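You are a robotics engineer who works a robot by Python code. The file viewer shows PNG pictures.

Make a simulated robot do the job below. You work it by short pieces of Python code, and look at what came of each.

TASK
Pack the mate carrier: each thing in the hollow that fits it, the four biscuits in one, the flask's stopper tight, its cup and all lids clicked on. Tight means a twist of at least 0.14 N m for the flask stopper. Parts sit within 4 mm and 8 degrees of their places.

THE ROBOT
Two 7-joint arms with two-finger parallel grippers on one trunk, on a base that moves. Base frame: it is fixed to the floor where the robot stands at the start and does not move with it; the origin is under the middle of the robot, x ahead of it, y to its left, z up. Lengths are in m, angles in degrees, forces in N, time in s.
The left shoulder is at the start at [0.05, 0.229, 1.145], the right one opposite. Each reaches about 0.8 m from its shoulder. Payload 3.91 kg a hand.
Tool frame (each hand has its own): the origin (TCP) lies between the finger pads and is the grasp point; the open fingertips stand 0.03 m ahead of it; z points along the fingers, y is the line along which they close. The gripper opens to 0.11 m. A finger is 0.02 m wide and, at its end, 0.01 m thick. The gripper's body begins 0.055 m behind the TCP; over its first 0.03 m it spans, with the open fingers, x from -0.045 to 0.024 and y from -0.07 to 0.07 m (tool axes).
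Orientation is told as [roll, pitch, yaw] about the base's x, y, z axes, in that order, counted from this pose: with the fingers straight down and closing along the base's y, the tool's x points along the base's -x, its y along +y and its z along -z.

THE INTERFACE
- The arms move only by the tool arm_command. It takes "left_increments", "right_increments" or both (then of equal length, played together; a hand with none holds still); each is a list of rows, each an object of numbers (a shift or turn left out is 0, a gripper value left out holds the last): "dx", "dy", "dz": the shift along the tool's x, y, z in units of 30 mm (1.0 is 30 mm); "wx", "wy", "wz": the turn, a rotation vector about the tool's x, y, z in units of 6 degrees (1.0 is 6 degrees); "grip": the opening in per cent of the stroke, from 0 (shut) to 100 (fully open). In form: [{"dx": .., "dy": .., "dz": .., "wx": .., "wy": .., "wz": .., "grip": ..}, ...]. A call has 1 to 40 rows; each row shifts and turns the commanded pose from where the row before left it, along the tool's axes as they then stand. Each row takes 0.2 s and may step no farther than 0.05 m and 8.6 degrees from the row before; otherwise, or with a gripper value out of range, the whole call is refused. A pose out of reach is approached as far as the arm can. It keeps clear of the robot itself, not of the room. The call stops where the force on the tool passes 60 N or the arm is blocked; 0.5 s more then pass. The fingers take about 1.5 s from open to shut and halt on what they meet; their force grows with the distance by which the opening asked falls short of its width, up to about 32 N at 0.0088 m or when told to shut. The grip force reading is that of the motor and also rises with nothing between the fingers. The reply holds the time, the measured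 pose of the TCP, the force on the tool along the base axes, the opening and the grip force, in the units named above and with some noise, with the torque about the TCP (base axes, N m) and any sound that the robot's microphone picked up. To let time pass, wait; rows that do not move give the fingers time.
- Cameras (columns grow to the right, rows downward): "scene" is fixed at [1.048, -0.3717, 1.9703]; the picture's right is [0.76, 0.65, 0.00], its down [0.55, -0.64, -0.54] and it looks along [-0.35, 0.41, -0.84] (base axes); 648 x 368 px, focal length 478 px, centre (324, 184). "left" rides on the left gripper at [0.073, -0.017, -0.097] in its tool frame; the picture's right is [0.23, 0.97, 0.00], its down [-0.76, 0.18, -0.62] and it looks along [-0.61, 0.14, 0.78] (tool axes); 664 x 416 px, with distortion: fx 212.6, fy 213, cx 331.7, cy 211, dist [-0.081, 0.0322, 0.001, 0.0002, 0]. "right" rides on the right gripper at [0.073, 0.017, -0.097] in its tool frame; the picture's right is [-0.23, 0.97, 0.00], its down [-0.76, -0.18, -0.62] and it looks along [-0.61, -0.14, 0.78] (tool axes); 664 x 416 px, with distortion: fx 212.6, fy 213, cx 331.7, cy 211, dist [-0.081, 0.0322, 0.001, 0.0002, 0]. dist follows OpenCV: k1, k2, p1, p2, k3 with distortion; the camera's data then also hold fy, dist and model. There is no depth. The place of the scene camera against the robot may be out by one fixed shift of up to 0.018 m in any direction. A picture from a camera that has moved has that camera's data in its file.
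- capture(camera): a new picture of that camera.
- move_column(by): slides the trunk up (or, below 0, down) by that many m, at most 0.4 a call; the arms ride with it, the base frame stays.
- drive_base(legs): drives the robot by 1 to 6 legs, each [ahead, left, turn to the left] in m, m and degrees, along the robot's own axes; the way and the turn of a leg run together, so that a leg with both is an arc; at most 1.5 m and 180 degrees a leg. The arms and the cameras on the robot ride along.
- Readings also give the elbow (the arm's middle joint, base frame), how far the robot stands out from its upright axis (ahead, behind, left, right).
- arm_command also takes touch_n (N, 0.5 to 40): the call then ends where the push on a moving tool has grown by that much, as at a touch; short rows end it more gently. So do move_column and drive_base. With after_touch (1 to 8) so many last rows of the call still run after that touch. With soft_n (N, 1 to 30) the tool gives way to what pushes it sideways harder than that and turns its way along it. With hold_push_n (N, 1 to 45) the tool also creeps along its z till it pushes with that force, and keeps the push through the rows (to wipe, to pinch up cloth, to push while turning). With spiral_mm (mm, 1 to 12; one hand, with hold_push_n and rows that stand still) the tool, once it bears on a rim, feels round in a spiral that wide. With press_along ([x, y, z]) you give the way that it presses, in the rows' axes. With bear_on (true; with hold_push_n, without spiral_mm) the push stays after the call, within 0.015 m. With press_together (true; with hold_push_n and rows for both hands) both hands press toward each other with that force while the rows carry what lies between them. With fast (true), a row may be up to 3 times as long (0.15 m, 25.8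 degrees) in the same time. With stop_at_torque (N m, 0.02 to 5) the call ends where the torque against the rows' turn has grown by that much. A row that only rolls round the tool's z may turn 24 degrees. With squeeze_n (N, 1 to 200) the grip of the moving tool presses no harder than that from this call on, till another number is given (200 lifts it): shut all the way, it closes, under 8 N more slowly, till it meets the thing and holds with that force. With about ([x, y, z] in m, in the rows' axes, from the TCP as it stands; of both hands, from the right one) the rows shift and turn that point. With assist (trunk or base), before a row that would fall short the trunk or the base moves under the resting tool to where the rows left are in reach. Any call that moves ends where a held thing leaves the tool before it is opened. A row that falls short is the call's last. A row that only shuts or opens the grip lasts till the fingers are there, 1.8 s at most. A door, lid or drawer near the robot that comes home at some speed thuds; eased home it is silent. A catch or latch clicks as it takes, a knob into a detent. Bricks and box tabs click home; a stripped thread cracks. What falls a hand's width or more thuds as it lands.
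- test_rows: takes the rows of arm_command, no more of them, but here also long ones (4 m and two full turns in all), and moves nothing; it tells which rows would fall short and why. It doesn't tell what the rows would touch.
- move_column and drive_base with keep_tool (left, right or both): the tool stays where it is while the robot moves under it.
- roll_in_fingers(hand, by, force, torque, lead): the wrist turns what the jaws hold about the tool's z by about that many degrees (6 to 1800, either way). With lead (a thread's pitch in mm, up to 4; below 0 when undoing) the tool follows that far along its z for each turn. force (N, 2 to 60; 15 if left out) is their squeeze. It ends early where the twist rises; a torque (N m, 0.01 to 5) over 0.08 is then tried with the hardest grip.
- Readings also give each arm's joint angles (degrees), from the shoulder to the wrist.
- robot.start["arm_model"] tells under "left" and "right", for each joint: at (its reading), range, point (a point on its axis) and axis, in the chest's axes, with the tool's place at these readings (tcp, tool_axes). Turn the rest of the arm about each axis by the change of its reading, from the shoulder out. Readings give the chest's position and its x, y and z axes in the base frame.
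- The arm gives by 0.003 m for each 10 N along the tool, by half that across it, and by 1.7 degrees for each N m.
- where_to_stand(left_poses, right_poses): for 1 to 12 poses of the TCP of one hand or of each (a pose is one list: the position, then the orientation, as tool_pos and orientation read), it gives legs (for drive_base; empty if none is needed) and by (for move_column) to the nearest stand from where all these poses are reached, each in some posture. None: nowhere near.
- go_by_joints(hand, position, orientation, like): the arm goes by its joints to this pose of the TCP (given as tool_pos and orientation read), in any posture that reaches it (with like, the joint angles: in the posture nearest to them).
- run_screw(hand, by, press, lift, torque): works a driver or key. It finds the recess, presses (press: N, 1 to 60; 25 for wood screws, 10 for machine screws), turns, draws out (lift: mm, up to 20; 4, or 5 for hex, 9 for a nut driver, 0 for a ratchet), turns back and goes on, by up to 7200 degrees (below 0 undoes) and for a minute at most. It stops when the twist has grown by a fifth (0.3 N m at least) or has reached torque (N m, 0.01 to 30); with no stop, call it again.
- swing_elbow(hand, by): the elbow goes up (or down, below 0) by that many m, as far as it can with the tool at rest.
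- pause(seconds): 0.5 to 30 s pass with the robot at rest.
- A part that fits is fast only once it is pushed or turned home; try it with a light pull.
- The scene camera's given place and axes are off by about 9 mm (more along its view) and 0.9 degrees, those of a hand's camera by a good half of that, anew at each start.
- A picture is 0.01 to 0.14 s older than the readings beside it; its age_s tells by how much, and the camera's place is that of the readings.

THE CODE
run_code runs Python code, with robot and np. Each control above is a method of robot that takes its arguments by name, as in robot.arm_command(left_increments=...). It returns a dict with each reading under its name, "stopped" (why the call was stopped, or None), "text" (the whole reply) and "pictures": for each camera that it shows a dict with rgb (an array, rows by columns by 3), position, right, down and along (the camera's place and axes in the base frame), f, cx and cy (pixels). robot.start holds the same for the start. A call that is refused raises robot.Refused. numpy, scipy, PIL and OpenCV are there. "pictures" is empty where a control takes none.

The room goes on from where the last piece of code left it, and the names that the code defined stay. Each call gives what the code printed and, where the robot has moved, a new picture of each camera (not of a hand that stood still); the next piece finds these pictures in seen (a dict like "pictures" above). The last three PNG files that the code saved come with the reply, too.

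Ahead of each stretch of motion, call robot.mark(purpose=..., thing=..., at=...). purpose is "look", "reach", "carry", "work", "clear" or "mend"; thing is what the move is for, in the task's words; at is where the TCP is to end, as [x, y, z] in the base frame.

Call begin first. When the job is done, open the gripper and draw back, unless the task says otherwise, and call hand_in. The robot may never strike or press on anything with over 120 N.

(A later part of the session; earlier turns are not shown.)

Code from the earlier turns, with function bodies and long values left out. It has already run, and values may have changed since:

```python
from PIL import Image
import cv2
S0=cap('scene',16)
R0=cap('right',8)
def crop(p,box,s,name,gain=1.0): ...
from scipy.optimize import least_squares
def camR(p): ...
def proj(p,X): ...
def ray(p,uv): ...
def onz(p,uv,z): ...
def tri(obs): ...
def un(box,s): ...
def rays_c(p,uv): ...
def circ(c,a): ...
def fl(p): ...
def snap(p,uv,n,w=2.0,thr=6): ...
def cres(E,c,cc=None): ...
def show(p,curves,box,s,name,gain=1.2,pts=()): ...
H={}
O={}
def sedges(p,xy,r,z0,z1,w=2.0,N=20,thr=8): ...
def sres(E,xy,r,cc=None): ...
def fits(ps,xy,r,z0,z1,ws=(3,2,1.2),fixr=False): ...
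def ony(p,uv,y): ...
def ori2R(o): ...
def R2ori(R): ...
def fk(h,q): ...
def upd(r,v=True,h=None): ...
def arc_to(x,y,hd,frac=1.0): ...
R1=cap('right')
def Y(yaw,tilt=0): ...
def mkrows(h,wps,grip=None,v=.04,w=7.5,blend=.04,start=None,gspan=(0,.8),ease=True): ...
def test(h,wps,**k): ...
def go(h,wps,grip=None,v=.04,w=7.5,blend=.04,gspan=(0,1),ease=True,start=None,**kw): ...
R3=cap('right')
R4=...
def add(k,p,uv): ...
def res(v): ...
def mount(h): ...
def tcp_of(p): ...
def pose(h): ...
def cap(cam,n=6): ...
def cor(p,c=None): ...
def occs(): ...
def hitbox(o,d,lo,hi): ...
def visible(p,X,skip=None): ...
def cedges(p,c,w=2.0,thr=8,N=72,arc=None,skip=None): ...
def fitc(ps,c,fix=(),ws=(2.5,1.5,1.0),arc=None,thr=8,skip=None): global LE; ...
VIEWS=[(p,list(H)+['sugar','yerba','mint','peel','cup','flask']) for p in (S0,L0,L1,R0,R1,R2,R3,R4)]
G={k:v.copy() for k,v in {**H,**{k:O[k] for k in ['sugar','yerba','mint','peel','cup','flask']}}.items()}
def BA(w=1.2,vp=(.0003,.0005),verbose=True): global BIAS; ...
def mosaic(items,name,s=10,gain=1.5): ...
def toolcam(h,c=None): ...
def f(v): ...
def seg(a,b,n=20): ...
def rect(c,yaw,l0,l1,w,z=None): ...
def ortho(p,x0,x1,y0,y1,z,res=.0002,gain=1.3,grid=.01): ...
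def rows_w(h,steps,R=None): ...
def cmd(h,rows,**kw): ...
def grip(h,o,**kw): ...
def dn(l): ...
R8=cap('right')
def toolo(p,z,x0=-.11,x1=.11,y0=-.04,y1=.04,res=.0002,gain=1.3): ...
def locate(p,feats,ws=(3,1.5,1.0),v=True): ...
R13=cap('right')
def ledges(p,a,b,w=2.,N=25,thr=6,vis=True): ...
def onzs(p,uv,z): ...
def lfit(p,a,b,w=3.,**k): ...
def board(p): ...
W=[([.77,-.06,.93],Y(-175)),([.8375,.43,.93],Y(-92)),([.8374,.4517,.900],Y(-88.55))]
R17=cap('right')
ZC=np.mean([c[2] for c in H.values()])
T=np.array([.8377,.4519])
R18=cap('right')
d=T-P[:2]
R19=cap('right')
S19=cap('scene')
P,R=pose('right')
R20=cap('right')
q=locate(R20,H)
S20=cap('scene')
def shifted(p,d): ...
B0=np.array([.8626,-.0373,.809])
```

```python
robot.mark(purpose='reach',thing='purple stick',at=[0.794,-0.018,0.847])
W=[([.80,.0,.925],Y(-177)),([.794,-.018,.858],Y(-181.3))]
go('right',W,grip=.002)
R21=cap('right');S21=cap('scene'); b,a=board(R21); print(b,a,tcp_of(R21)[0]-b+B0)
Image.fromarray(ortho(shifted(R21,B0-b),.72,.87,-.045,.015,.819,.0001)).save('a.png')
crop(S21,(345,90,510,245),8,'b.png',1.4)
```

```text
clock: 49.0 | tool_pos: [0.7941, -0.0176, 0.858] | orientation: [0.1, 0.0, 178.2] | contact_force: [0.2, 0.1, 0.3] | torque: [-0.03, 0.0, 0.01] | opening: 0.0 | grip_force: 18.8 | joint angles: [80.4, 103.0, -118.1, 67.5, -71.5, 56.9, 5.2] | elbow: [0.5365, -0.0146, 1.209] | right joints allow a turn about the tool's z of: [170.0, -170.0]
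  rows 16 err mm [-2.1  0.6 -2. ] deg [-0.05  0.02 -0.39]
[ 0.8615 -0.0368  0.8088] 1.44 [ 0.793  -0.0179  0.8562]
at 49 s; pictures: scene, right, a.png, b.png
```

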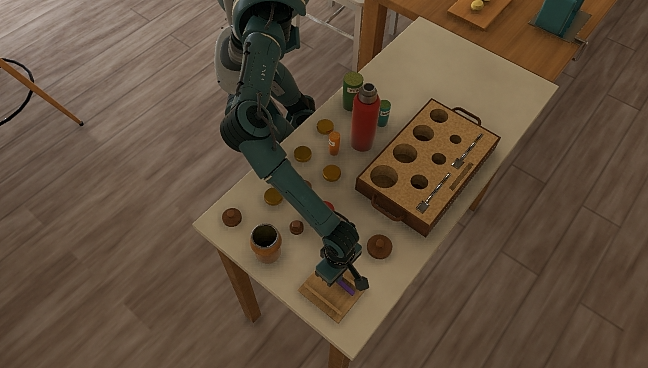

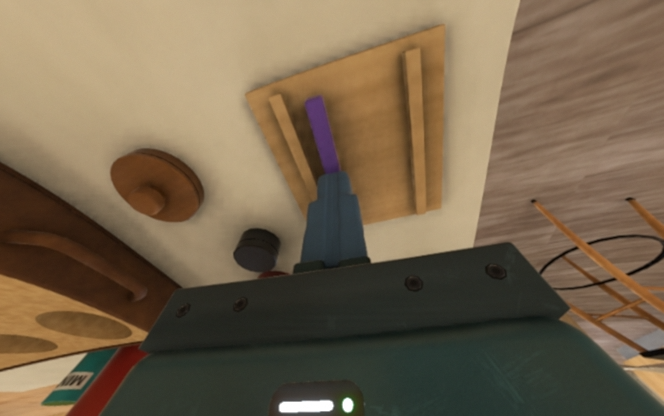

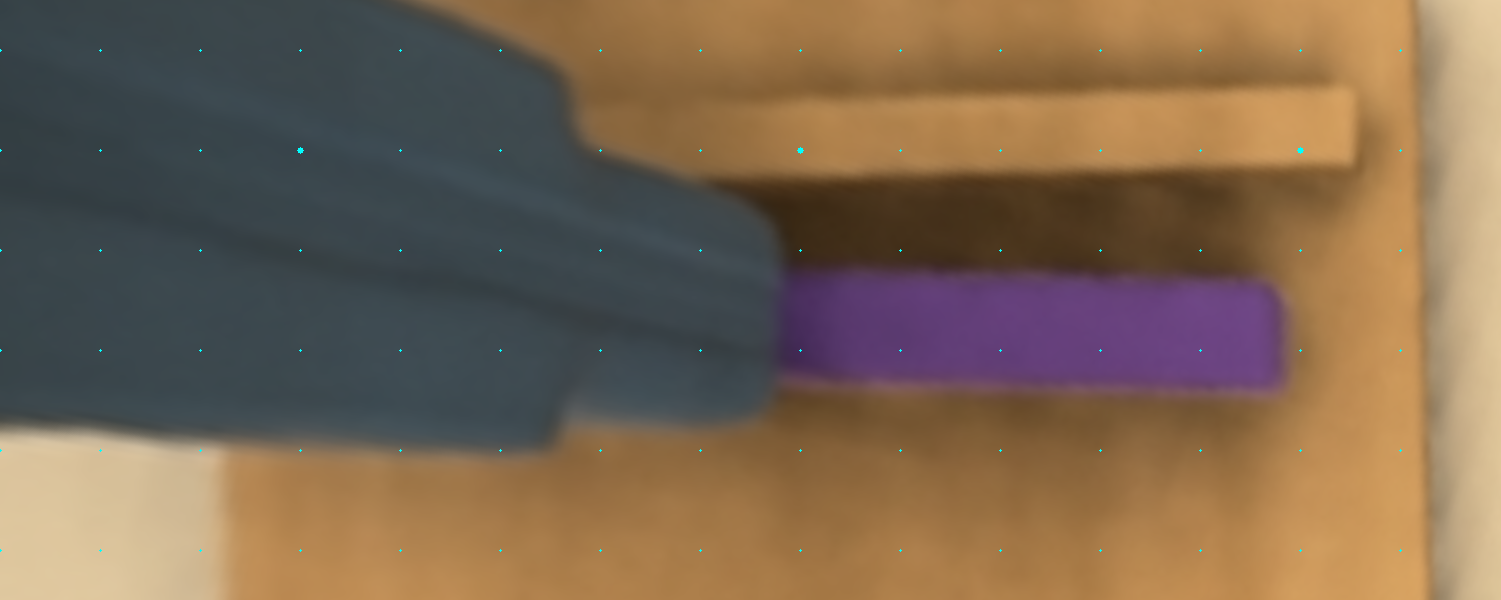

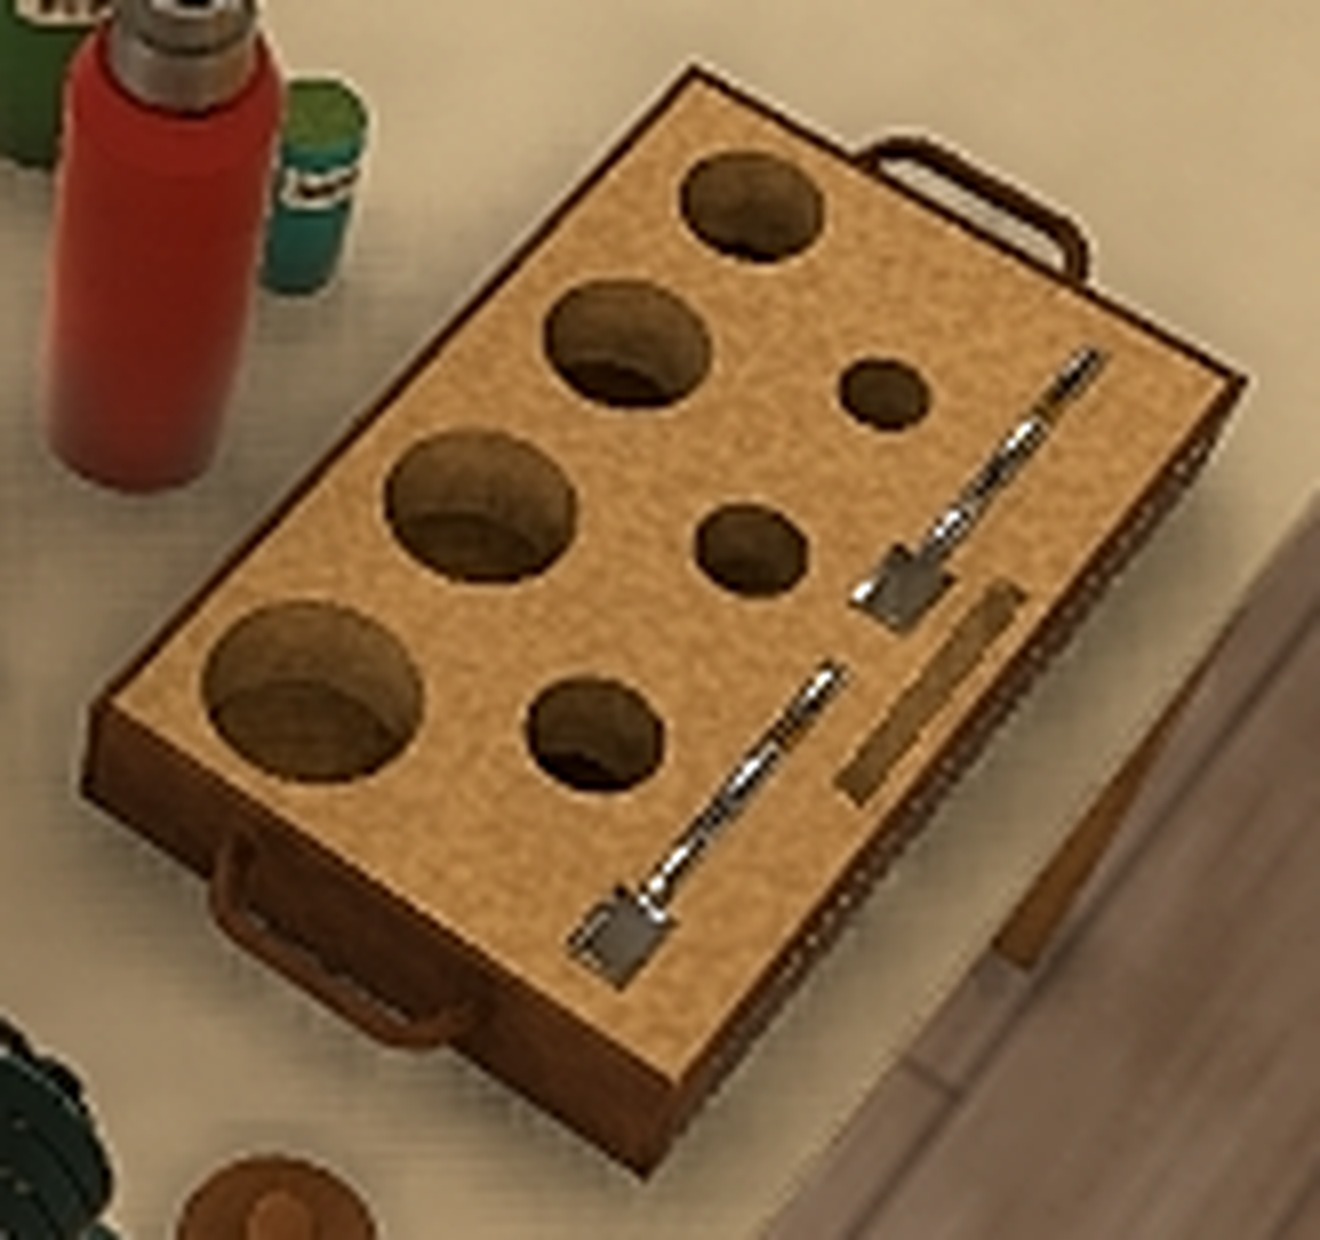

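```python
r=cmd('right',rows_w('right',[[.001,.0005,-.004]]+dn([3]+[1]*7)),touch_n=2.5)
p=cap('right'); b,a=board(p); print(tcp_of(p)[0]-b+B0)
robot.mark(purpose='work',thing='purple stick',at=[0.794,-0.029,0.846])
r=cmd('right',[{}]+rows_w('right',[[0,-.001,0]]+[[0,-.002,0]]*5),hold_push_n=3.5)
R22=cap('right'); b,a=board(R22); print(b,a,tcp_of(R22)[0]-b+B0)
Image.fromarray(ortho(shifted(R22,B0-b),.72,.87,-.045,.015,.819,.0001)).save('a.png')
```

```text
clock: 50.8 | tool_pos: [0.7949, -0.0173, 0.8487] | orientation: [0.1, 0.0, 178.3] | contact_force: [-0.5, 0.2, 0.3] | torque: [-0.01, -0.01, -0.03] | opening: 0.0 | grip_force: 19.5 | joint angles: [80.2, 101.6, -120.1, 66.4, -69.7, 55.1, 4.5] | elbow: [0.5444, -0.009, 1.202] | right joints allow a turn about the tool's z of: [170.0, -170.0] | stopped in row 6 (right hand): the force on the tool changed by as much as was asked; the commanded pose now lies on the row's line, as far along as the tool got
  cam-tcp [ 0.7951 -0.0162  0.8479] [  0.15   0.1  178.47]
[ 0.795  -0.0165  0.8477]
clock: 52.6 | tool_pos: [0.795, -0.0269, 0.8493] | orientation: [0.0, 0.1, 178.3] | contact_force: [-0.3, 1.4, 1.5] | torque: [0.03, -0.01, -0.03] | opening: 0.0 | grip_force: 19.6 | joint angles: [80.2, 101.4, -121.0, 64.3, -67.6, 55.1, 2.0] | elbow: [0.5439, -0.0101, 1.2064] | right joints allow a turn about the tool's z of: [170.0, -170.0]
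  cam-tcp [ 0.7952 -0.0264  0.8475] [ -0.1    0.16 178.45]
[ 0.8628 -0.037   0.8088] 1.63 [ 0.795  -0.0266  0.8477]
at 53 s; pictures: scene, right, a.png
```

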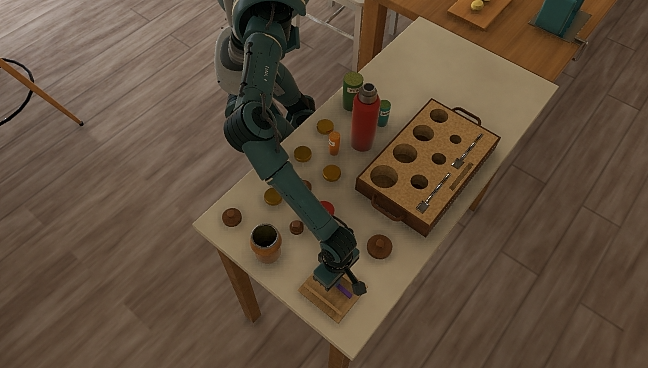

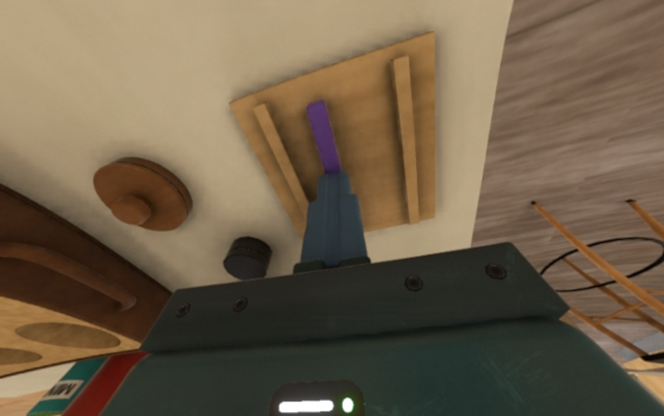

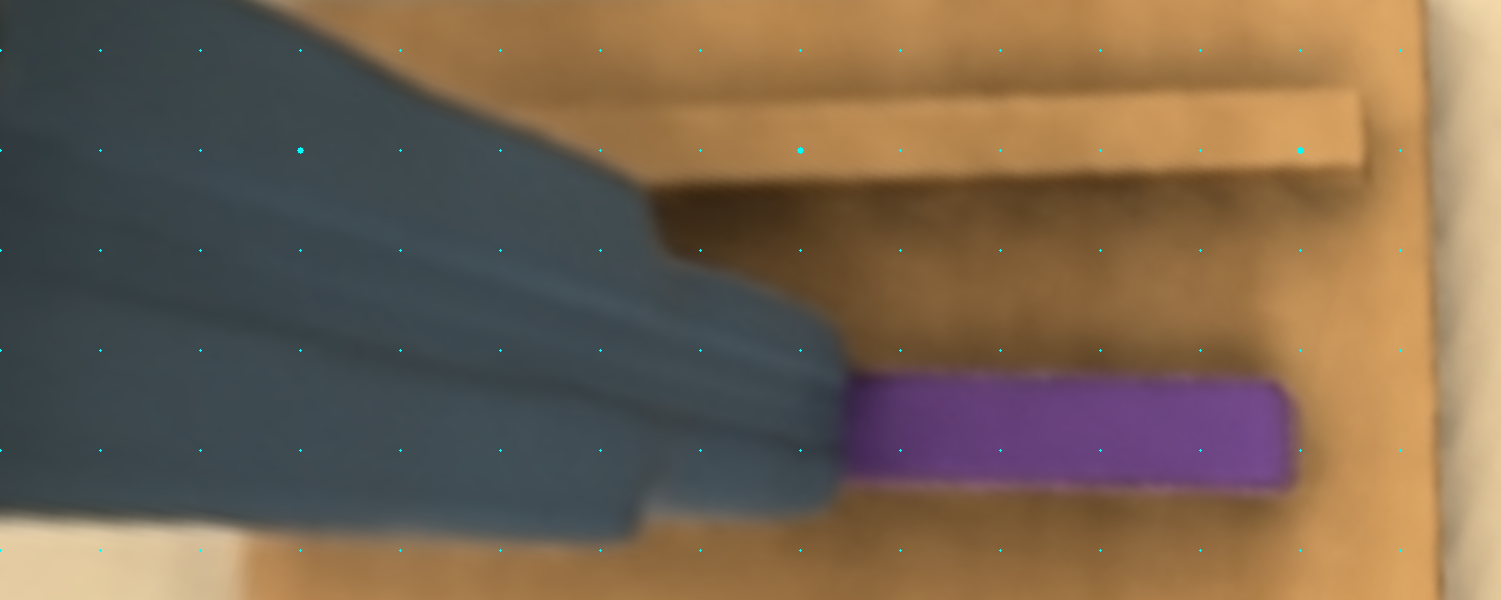

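```python
robot.mark(purpose='reach',thing='purple stick',at=[0.795,-0.0275,0.842])
cmd('right',rows_w('right',[[0,0,.004]])+[{'grip':17.}])
p=cap('right'); b,a=board(p); P=tcp_of(p)[0]-b+B0; print(P)
d=np.array([.7945,-.0275,.842])-P
r=cmd('right',rows_w('right',[[d[0],d[1],d[2]/3],[0,0,d[2]/3],[0,0,d[2]/3]]),touch_n=4)
p=cap('right'); b,a=board(p); P=tcp_of(p)[0]-b+B0; print(P)
if r['stopped'] is None and P[2]<.844:
    grip('right',0,squeeze_n=20)
R23=cap('right')
Image.fromarray(toolo(R23,.0225,-.07,.07,-.03,.03,.0001)).save('a.png')
print(lfit(locate(R20,H),[.862,.4797,ZC],[.871,.48,ZC]),lfit(locate(R20,H),[.8598,.478,ZC],[.8608,.44,ZC]),lfit(locate(R20,H),[.8728,.478,ZC],[.8738,.44,ZC]))
print(lfit(S0,[.862,.4797,ZC],[.871,.48,ZC]),lfit(S0,[.865,.3665,ZC],[.873,.3667,ZC],w=1.5))
```

```text
clock: 53.4 | tool_pos: [0.7957, -0.0274, 0.8516] | orientation: [0.0, 0.1, 178.3] | contact_force: [0.1, 0.7, 0.4] | torque: [0.0, -0.02, 0.01] | opening: 0.0192 | grip_force: 0.1 | joint angles: [80.1, 101.7, -120.3, 64.4, -68.0, 55.6, 2.0] | elbow: [0.5454, -0.0093, 1.2029] | right joints allow a turn about the tool's z of: [170.0, -170.0]
  cam-tcp [ 0.7943 -0.0281  0.8511] [ -0.06   0.06 178.4 ]
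[ 0.7956 -0.0278  0.8502]
clock: 54.3 | tool_pos: [0.7943, -0.0269, 0.8432] | orientation: [0.0, 0.1, 178.3] | contact_force: [0.5, 0.6, -0.5] | torque: [-0.04, -0.02, 0.0] | opening: 0.0192 | grip_force: 0.1 | joint angles: [79.9, 101.0, -122.1, 64.0, -66.5, 54.0, 1.5] | elbow: [0.5449, -0.0082, 1.2025] | right joints allow a turn about the tool's z of: [170.0, -170.0]
  cam-tcp [ 0.7948 -0.0271  0.8439] [ -0.01   0.04 178.41]
[ 0.7938 -0.0275  0.8425]
clock: 55.2 | tool_pos: [0.7943, -0.027, 0.8433] | orientation: [0.0, 0.1, 178.3] | contact_force: [0.2, 0.0, 0.3] | mean force: [0.04, 0.14, -0.11] | torque: [0.01, -0.01, 0.0] | opening: 0.0099 | grip_force: 17.9 | joint angles: [79.9, 101.0, -122.1, 64.0, -66.5, 53.9, 1.5] | elbow: [0.5449, -0.0082, 1.2025] | right joints allow a turn about the tool's z of: [170.0, -170.0]
  cam-tcp [ 0.7949 -0.0272  0.8439] [ -0.01   0.06 178.41]
located by {'h2': 54, 'h3': 60, 'h4': 13, 'h6': 35, 'h7': 60} shift mm [ 0.5   1.33 -0.23] tcp [0.8383 0.446  0.9313] [  0.12  -0.1  -88.56] res 0.22
located by {'h2': 54, 'h3': 60, 'h4': 13, 'h6': 35, 'h7': 60} shift mm [ 0.5   1.33 -0.23] tcp [0.8383 0.446  0.9313] [  0.12  -0.1  -88.56] res 0.22
located by {'h2': 54, 'h3': 60, 'h4': 13, 'h6': 35, 'h7': 60} shift mm [ 0.5   1.33 -0.23] tcp [0.8383 0.446  0.9313] [  0.12  -0.1  -88.56] res 0.22
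(array([0.862 , 0.4797, 0.8594]), array([0.871 , 0.48  , 0.8594])) (array([0.8595, 0.478 , 0.8594]), array([0.8604, 0.44  , 0.8594])) (array([0.8728, 0.478 , 0.8594]), array([0.874 , 0.44  , 0.8594]))
(array([0.862 , 0.4798, 0.8594]), array([0.871 , 0.4792, 0.8594])) (array([0.865 , 0.3678, 0.8594]), array([0.873 , 0.3666, 0.8594]))
at 55 s; pictures: scene, right, a.png
```

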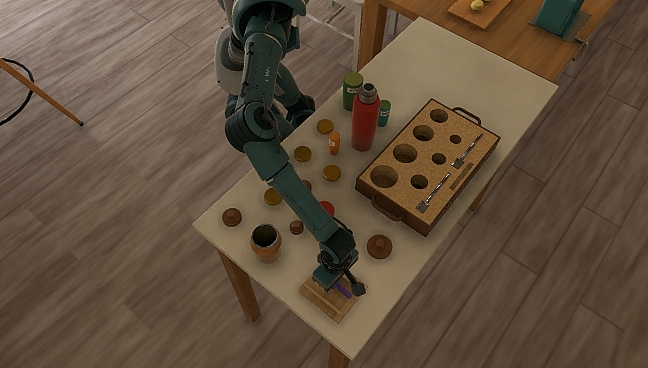

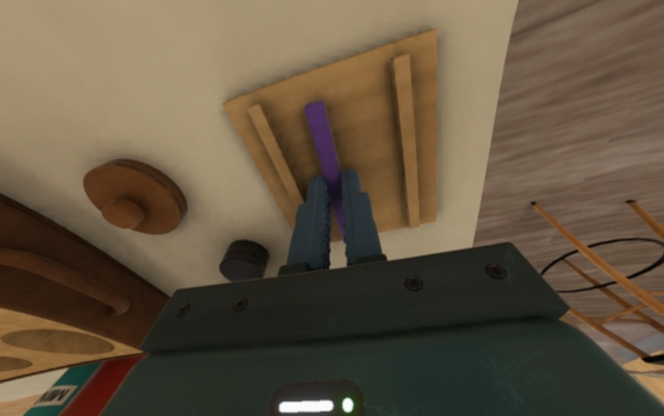

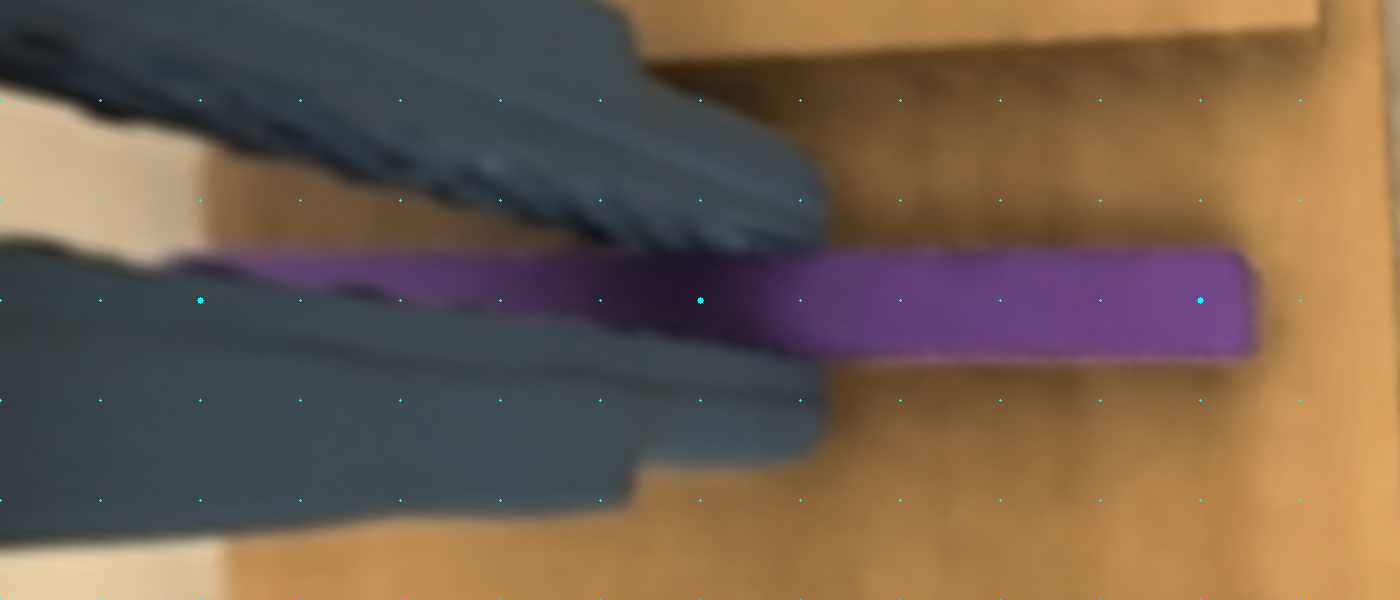

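```python
robot.mark(purpose='carry',thing='purple stick',at=[0.8673,0.4224,0.888])
T=np.array([.8673,.4224])
P,R=pose('right')
W=[(P+[0,0,.03],None),([.80,.0,.925],Y(-175)),([.864,.40,.93],Y(-92)),([T[0]-.001,T[1],.900],Y(-88.5))]
go('right',W,blend=.03)
R24=cap('right'); q=locate(R24,H); P,R=tcp_of(q); print(T-P[:2])
Image.fromarray(np.concatenate([ortho(S21,.82,.92,.34,.52,ZC,.0002),ortho(q,.82,.92,.34,.52,ZC,.0002),ortho(q,.82,.92,.34,.52,P[2]-.0225,.0002)],1)).save('b.png')
```

```text
clock: 59.0 | tool_pos: [0.8651, 0.4226, 0.9001] | orientation: [-0.2, -0.2, -88.5] | contact_force: [-0.1, 0.3, -0.3] | torque: [-0.02, 0.02, 0.02] | opening: 0.0099 | grip_force: 18.3 | joint angles: [79.6, 53.5, -95.6, 59.1, -88.2, 75.1, -40.7] | elbow: [0.6665, 0.2099, 1.1689] | right joints allow a turn about the tool's z of: [210.0, -130.0]
  rows 17 err mm [-1.1 -0.3 -2.4] deg [-0.23  0.09  0.  ]
located by {'h2': 60, 'h3': 34, 'h6': 60, 'h7': 34} shift mm [-1.21  0.64  1.31] tcp [0.864  0.4227 0.8989] [ -0.11  -0.22 -88.47] res 0.22
[ 0.0033 -0.0003]
at 59 s; pictures: scene, right, b.png
```

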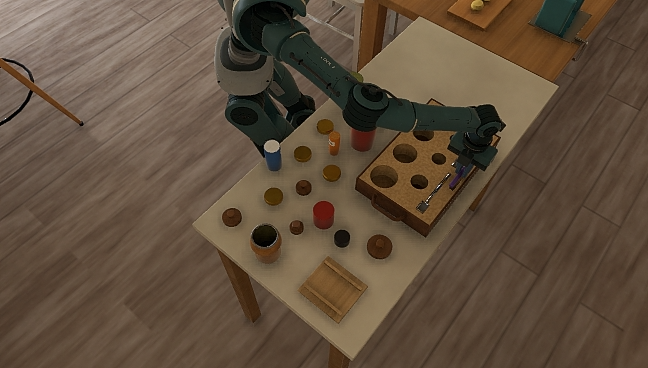

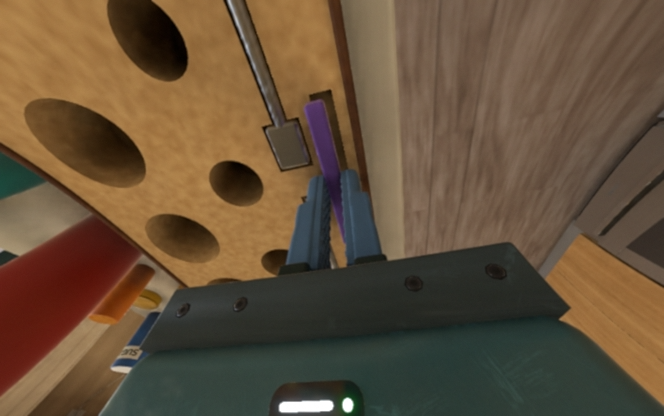

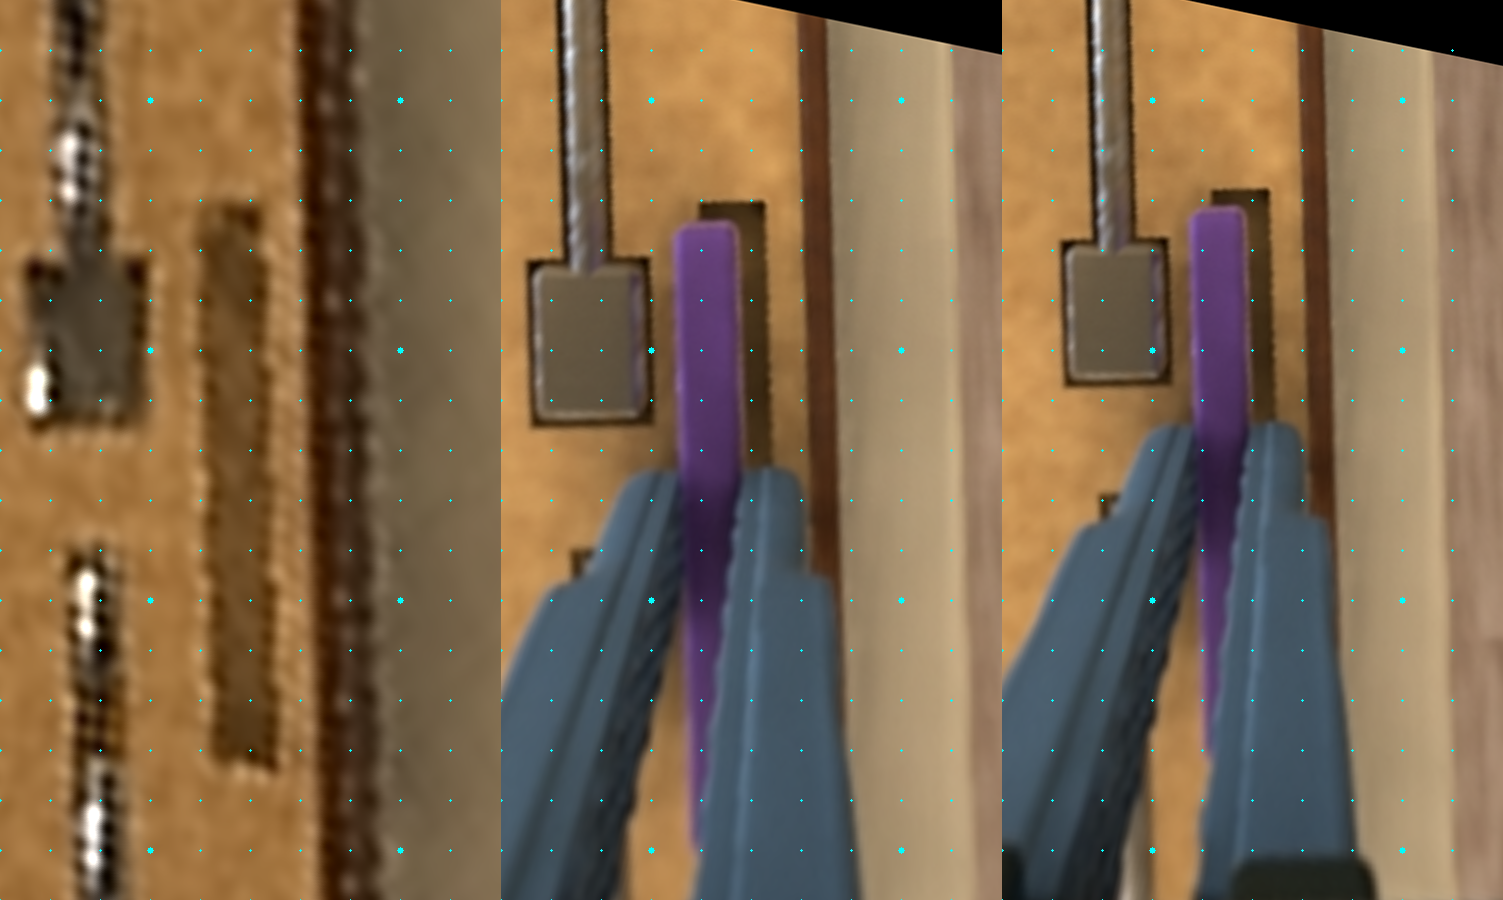

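```python
r=cmd('right',rows_w('right',[[.002,-.0002,-.002],[.0011,0,-.002]]))
p=cap('right'); q=locate(p,H); P,R=tcp_of(q); d=T-P[:2]; print(d)
r=cmd('right',rows_w('right',[[d[0],d[1],-.0005]]+dn([1.5]*3+[1]*6+[-1.0])),touch_n=2.5,after_touch=1)
R25=cap('right'); q=locate(R25,H)
Image.fromarray(ortho(q,.82,.92,.34,.52,ZC,.0002)).save('b.png')
```

```text
clock: 59.9 | tool_pos: [0.8673, 0.4231, 0.8951] | orientation: [-0.1, -0.1, -88.5] | contact_force: [-0.2, -0.5, 0.3] | torque: [0.02, 0.02, 0.0] | opening: 0.0099 | grip_force: 18.2 | joint angles: [79.1, 52.8, -95.5, 57.6, -88.0, 74.7, -41.6] | elbow: [0.6641, 0.2139, 1.1631] | right joints allow a turn about the tool's z of: [210.0, -130.0]
  cam-tcp [0.8665 0.4222 0.8958] [ -0.15  -0.18 -88.46]
located by {'h2': 60, 'h3': 32, 'h6': 60, 'h7': 31} shift mm [ 0.28  0.66 -0.85] tcp [0.8668 0.4229 0.8949] [ -0.14  -0.17 -88.46] res 0.21
[ 0.0005 -0.0005]
clock: 61.9 | tool_pos: [0.8682, 0.4226, 0.8933] | orientation: [-0.1, -0.2, -88.6] | contact_force: [-0.2, -0.5, 0.4] | torque: [0.0, -0.04, -0.04] | opening: 0.0099 | grip_force: 17.9 | joint angles: [78.7, 52.6, -95.4, 57.1, -88.0, 74.4, -41.8] | elbow: [0.6651, 0.2168, 1.163] | right joints allow a turn about the tool's z of: [210.0, -130.0] | a touch in row 5; it went on from row 11
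  cam-tcp [0.8676 0.4222 0.8915] [ -0.03  -0.22 -88.61]
located by {'h2': 54, 'h3': 28, 'h6': 60, 'h7': 29} shift mm [-0.04 -0.19  0.85] tcp [0.8677 0.422  0.8923] [ -0.03  -0.2  -88.56] res 0.25
at 62 s; pictures: scene, right, b.png
```

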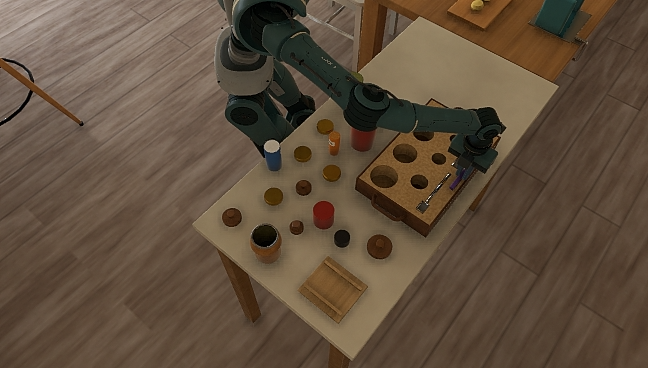

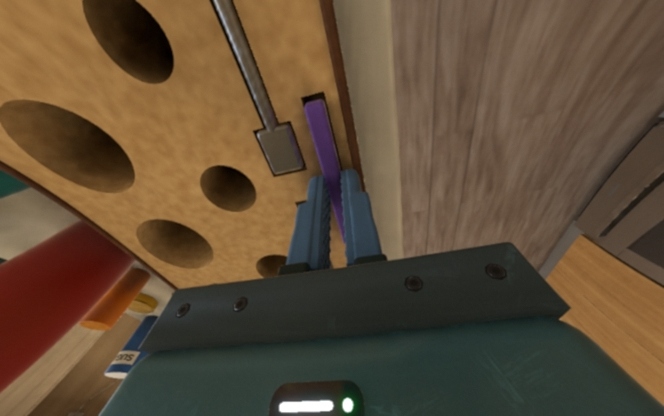

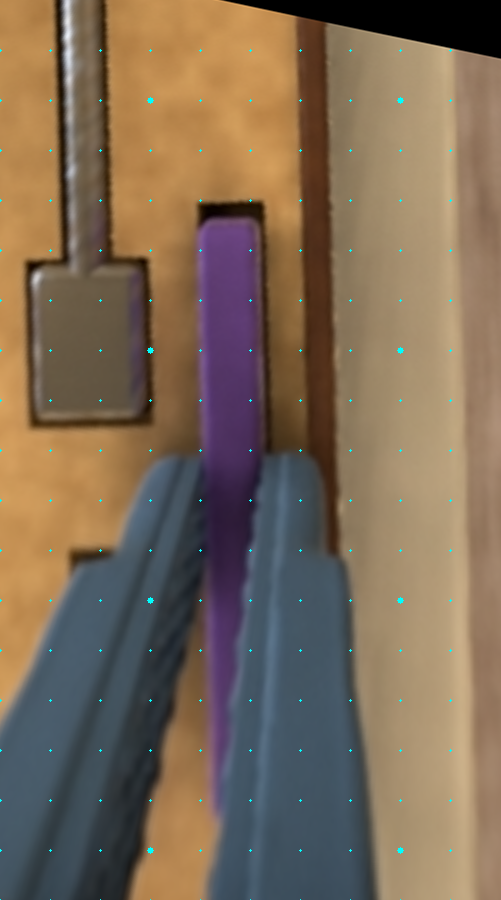

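```python
r=cmd('right',rows_w('right',[[-.0004,.0015,.0003]]+dn([1]*8+[-1.0])),touch_n=2.5,after_touch=1)
R25=cap('right'); q=locate(R25,H)
Image.fromarray(ortho(q,.82,.92,.34,.52,ZC,.0002)).save('b.png')
```

```text
clock: 64.2 | tool_pos: [0.8686, 0.4236, 0.8904] | orientation: [-0.1, -0.2, -88.5] | contact_force: [-0.4, 0.8, -0.5] | torque: [-0.02, 0.01, -0.01] | opening: 0.0099 | grip_force: 18.9 | joint angles: [78.5, 52.3, -95.4, 56.9, -88.0, 74.2, -41.8] | elbow: [0.6641, 0.2185, 1.1605] | right joints allow a turn about the tool's z of: [210.0, -130.0] | a touch in row 7; it went on from row 10
  cam-tcp [0.8674 0.4247 0.8903] [ -0.06  -0.16 -88.53]
located by {'h2': 49, 'h3': 29, 'h6': 60, 'h7': 30} shift mm [-0.19 -1.07 -0.2 ] tcp [0.8672 0.4236 0.8901] [ -0.06  -0.15 -88.52] res 0.21
at 64 s; pictures: scene, b.png
```

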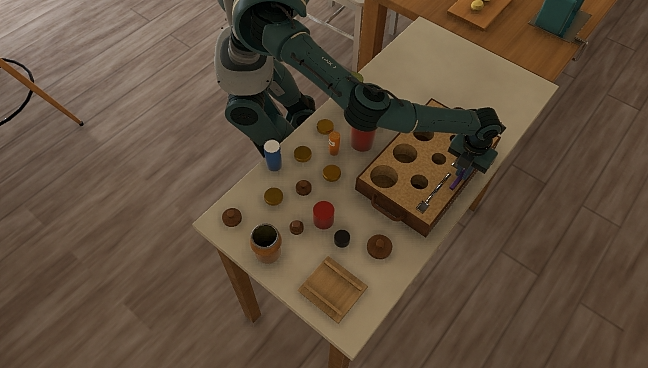

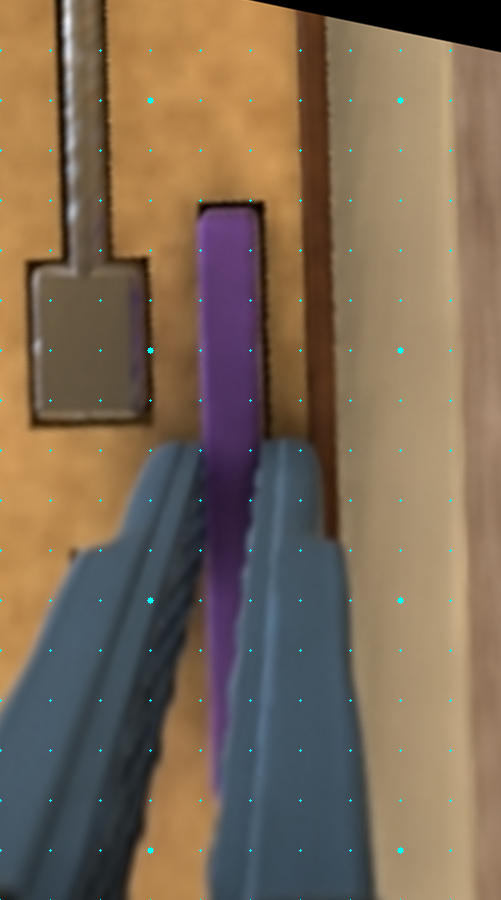

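```python
robot.mark(purpose='clear',thing='purple stick',at=[0.86,0.41,0.93])
grip('right',.017)
P,R=pose('right')
go('right',[(P+[0,0,.012],None),([.86,.41,.935],None)],v=.025)
R26=cap('right'); q=locate(R26,H); S26=cap('scene')
Image.fromarray(np.concatenate([ortho(S26,.82,.92,.34,.52,ZC,.0002),ortho(q,.82,.92,.34,.52,ZC,.0002)],1)).save('b.png')
for k in ('sugar','yerba','mint','peel','cup','flask'): O[k]=G[k].copy()
TF={k:G[k] for k in G}
Q0,Q1,Q3=[locate(p,TF) for p in (R0,R1,R3)]
c=fitc([S0,Q0,Q1,Q3],[.605,-.072,.897,.029],skip='gourd'); print(c)
gx,gy=c[0][:2]
prof=[(.803,.033),(.82,.033),(.85,.033),(.86,.037),(.87,.040),(.88,.039),(.89,.035),(.897,.033)]
cs=[[gx,gy,z,r] for z,r in prof]
def multi(ps,cs,X,name,half=.075,size=500,gain=1.3):
    ims=[]
    for p in ps:
        q=cor(p); u=proj(q,X)[0]; r=int(max(np.abs(proj(q,np.array(X)+half*np.eye(3))-u).max(),8)); box=[int(u[0])-r,int(u[1])-r,int(u[0])+r,int(u[1])+r]
        show(p,cs,box,size/(2*r)+1e-6,'/tmp/t.png',gain); ims.append(np.array(Image.open('/tmp/t.png'))[:size,:size])
    Image.fromarray(np.concatenate(ims,1)).save(name)
multi([S0,Q1,Q3],cs,[gx,gy,.85],'a.png');multi([S0,Q1,Q3],[],[gx,gy,.85],'c.png')
```

```text
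clock: 65.0 | tool_pos: [0.8686, 0.4235, 0.8905] | orientation: [-0.1, -0.2, -88.5] | contact_force: [-0.6, 0.7, 0.4] | mean force: [0.14, 0.07, 0.37] | torque: [0.0, -0.02, 0.02] | opening: 0.0172 | grip_force: 0.1 | joint angles: [78.5, 52.4, -95.4, 56.9, -88.0, 74.2, -41.8] | elbow: [0.6641, 0.2185, 1.1605] | right joints allow a turn about the tool's z of: [210.0, -130.0]
  cam-tcp [0.8674 0.4247 0.8904] [ -0.06  -0.16 -88.53]
clock: 66.5 | tool_pos: [0.8608, 0.4091, 0.9369] | orientation: [-0.1, -0.1, -88.6] | contact_force: [0.0, 0.1, 0.5] | torque: [0.0, 0.0, 0.05] | opening: 0.0172 | grip_force: 0.1 | joint angles: [83.1, 58.1, -94.5, 65.2, -89.0, 79.3, -39.2] | elbow: [0.6659, 0.1879, 1.1811] | right joints allow a turn about the tool's z of: [210.0, -130.0]
  rows 5 err mm [-0.8 -1.9 -0.1] deg 
located by {'h1': 25, 'h2': 60, 'h3': 40, 'h5': 14, 'h6': 60, 'h7': 31} shift mm [0.94 0.41 0.26] tcp [0.8603 0.4086 0.9351] [ -0.14  -0.16 -88.56] res 0.22
located by {'h2': 18, 'sugar': 60, 'peel': 52, 'cup': 50} shift mm [ 1.01  0.14 -1.17] tcp [ 0.3509 -0.0379  1.143 ] [ 0.07  0.03 -0.02] res 0.35
located by {'h1': 60, 'h2': 31, 'h3': 40, 'h4': 60, 'h5': 60, 'h6': 60, 'h7': 59, 'sugar': 60, 'yerba': 54, 'mint': 54, 'peel': 53, 'cup': 42, 'flask': 60} shift mm [0.21 0.43 1.23] tcp [0.4573 0.2999 1.2044] [ 0.11  0.05 24.67] res 0.38
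located by {'h1': 60, 'h5': 20, 'sugar': 60, 'peel': 55, 'cup': 52} shift mm [-0.05  0.43  0.42] tcp [0.6785 0.2195 1.1171] [ -0.19   0.05 -89.88] res 0.41
(array([ 0.6061, -0.0733,  0.899 ,  0.0286]), 0.28, 214)
at 66 s; pictures: scene, right, a.png, t.png, c.png
```

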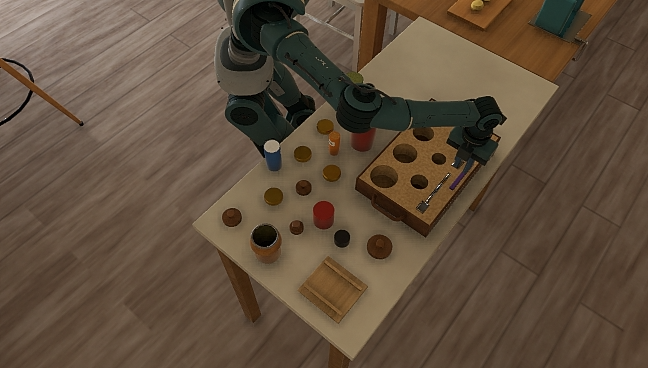

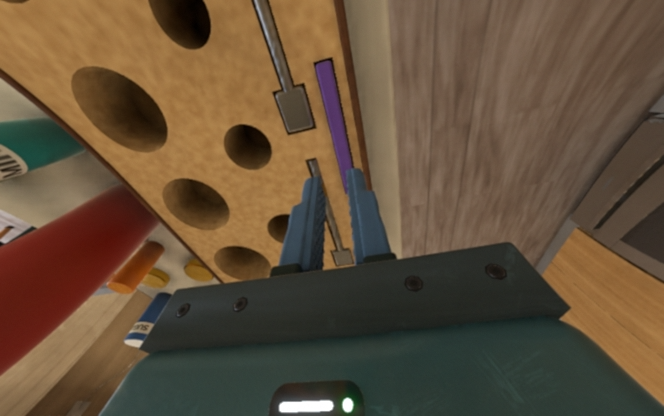

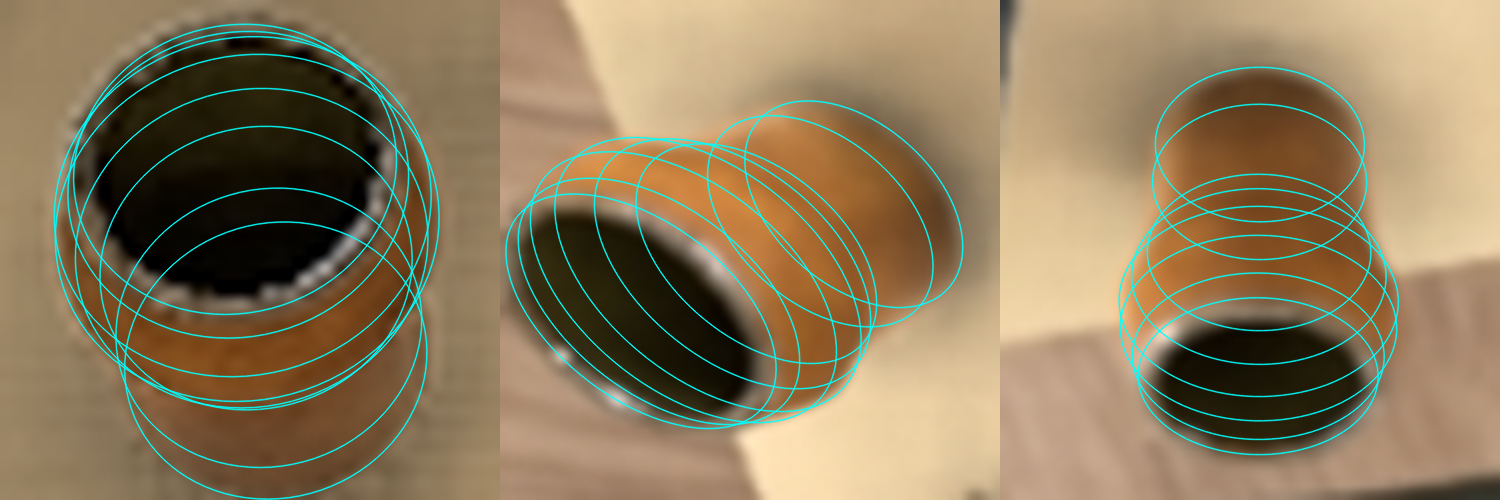

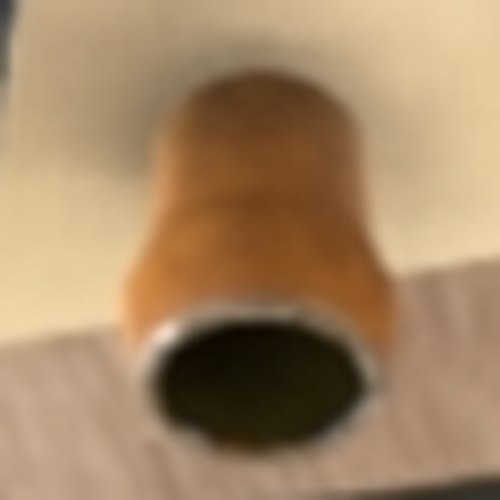

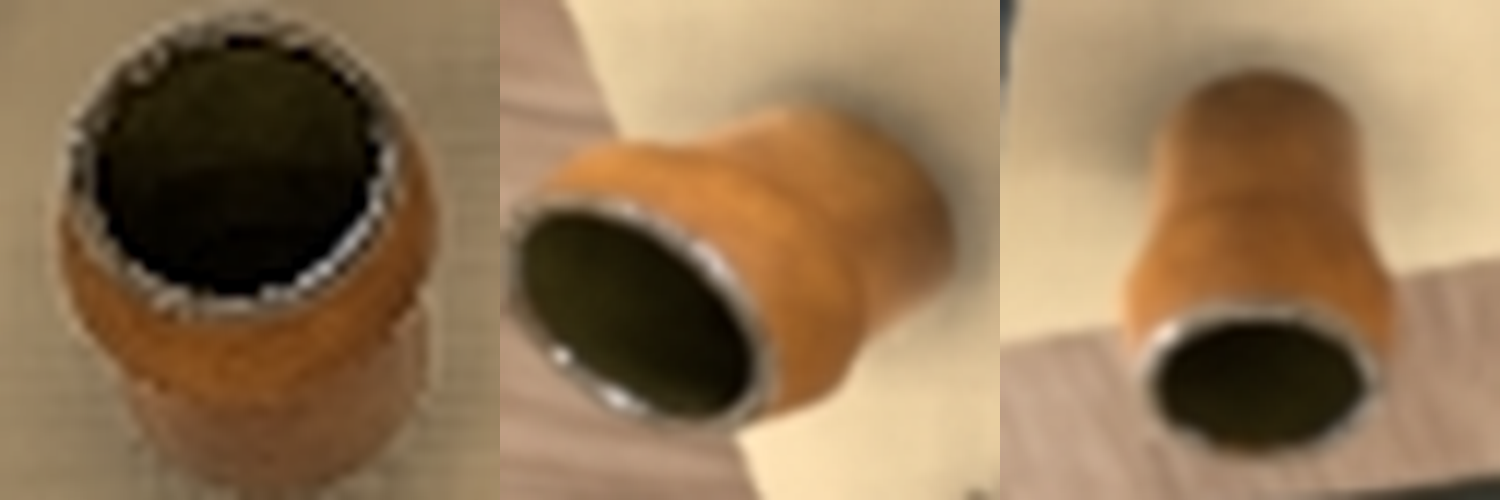

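```python
def show_(p,curves,box,s,gain=1.2):
    q=cor(p); box=[int(b) for b in box]; a=np.clip(fl(p)*gain,0,255).astype(np.uint8)
    im=Image.fromarray(a).crop(box); im=np.array(im.resize((int(im.width*s),int(im.height*s)),Image.LANCZOS))
    for c in curves:
        c=np.array(c,float); X=circ(c,np.linspace(0,2*np.pi,90)) if c.ndim==1 else c
        if ((X-q['position'])@q['along']).min()<0.01: continue
        uv=(proj(q,X)-box[:2]+.5)*s-.5
        for u in uv: cv2.circle(im,(int(np.clip(u[0]*16,-1e6,1e6)),int(np.clip(u[1]*16,-1e6,1e6))),16,(0,255,255),-1,cv2.LINE_AA,4)
    return im
def multi(ps,cs,X,name,half=.075,size=500,gain=1.3):
    ims=[]
    for p in ps:
        q=cor(p); u=proj(q,X)[0]; r=int(max(np.abs(proj(q,np.array(X)+half*np.eye(3))-u).max(),8)); box=[int(u[0])-r,int(u[1])-r,int(u[0])+r,int(u[1])+r]
        ims.append(show_(p,cs,box,size/(2*r)+1e-6,gain)[:size,:size])
    Image.fromarray(np.concatenate(ims,1)).save(name)
O['gourd'][:3]=[gx,gy,.899]
robot.mark(purpose='reach',thing='gourd',at=[gx,gy,.888])
go('right',[([gx+.015,gy+.03,.975],Y(-176)),([gx,gy,.942],Y(-180))],grip=.10)
R27=cap('right');S27=cap('scene')
c=fitc([R27],[gx,gy,.899,.0286],fix=(2,),skip='gourd',ws=(4,2,1)); print(c)
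print(fitc([R27,S0,Q1,Q3],[gx,gy,.899,.0286],skip='gourd',ws=(4,2,1)))
multi([R27],[c[0]]+[[c[0][0],c[0][1],z,r] for z,r in ((.803,.0325),(.875,.039))],[gx,gy,.87],'a.png',size=900,half=.06)
crop(S27,(345,90,510,245),6,'b.png',1.4)
```

```text
clock: 70.3 | tool_pos: [0.6093, -0.0728, 0.9415] | orientation: [-0.3, -0.2, -179.7] | contact_force: [-0.1, 0.3, -0.5] | torque: [0.0, 0.0, -0.01] | opening: 0.0994 | grip_force: 0.1 | joint angles: [81.8, 144.8, -104.0, 103.7, -87.4, 70.4, 2.4] | elbow: [0.3288, -0.0694, 1.2347] | right joints allow a turn about the tool's z of: [170.0, -170.0]
  rows 17 err mm [ 4.   0.5 -1.8] deg [0.26 0.21 0.23]
(array([ 0.6052, -0.0725,  0.899 ,  0.031 ]), 0.22, 51)
(array([ 0.6069, -0.0728,  0.8986,  0.0294]), 0.19, 187)
at 70 s; pictures: scene, right, a.png, b.png
```

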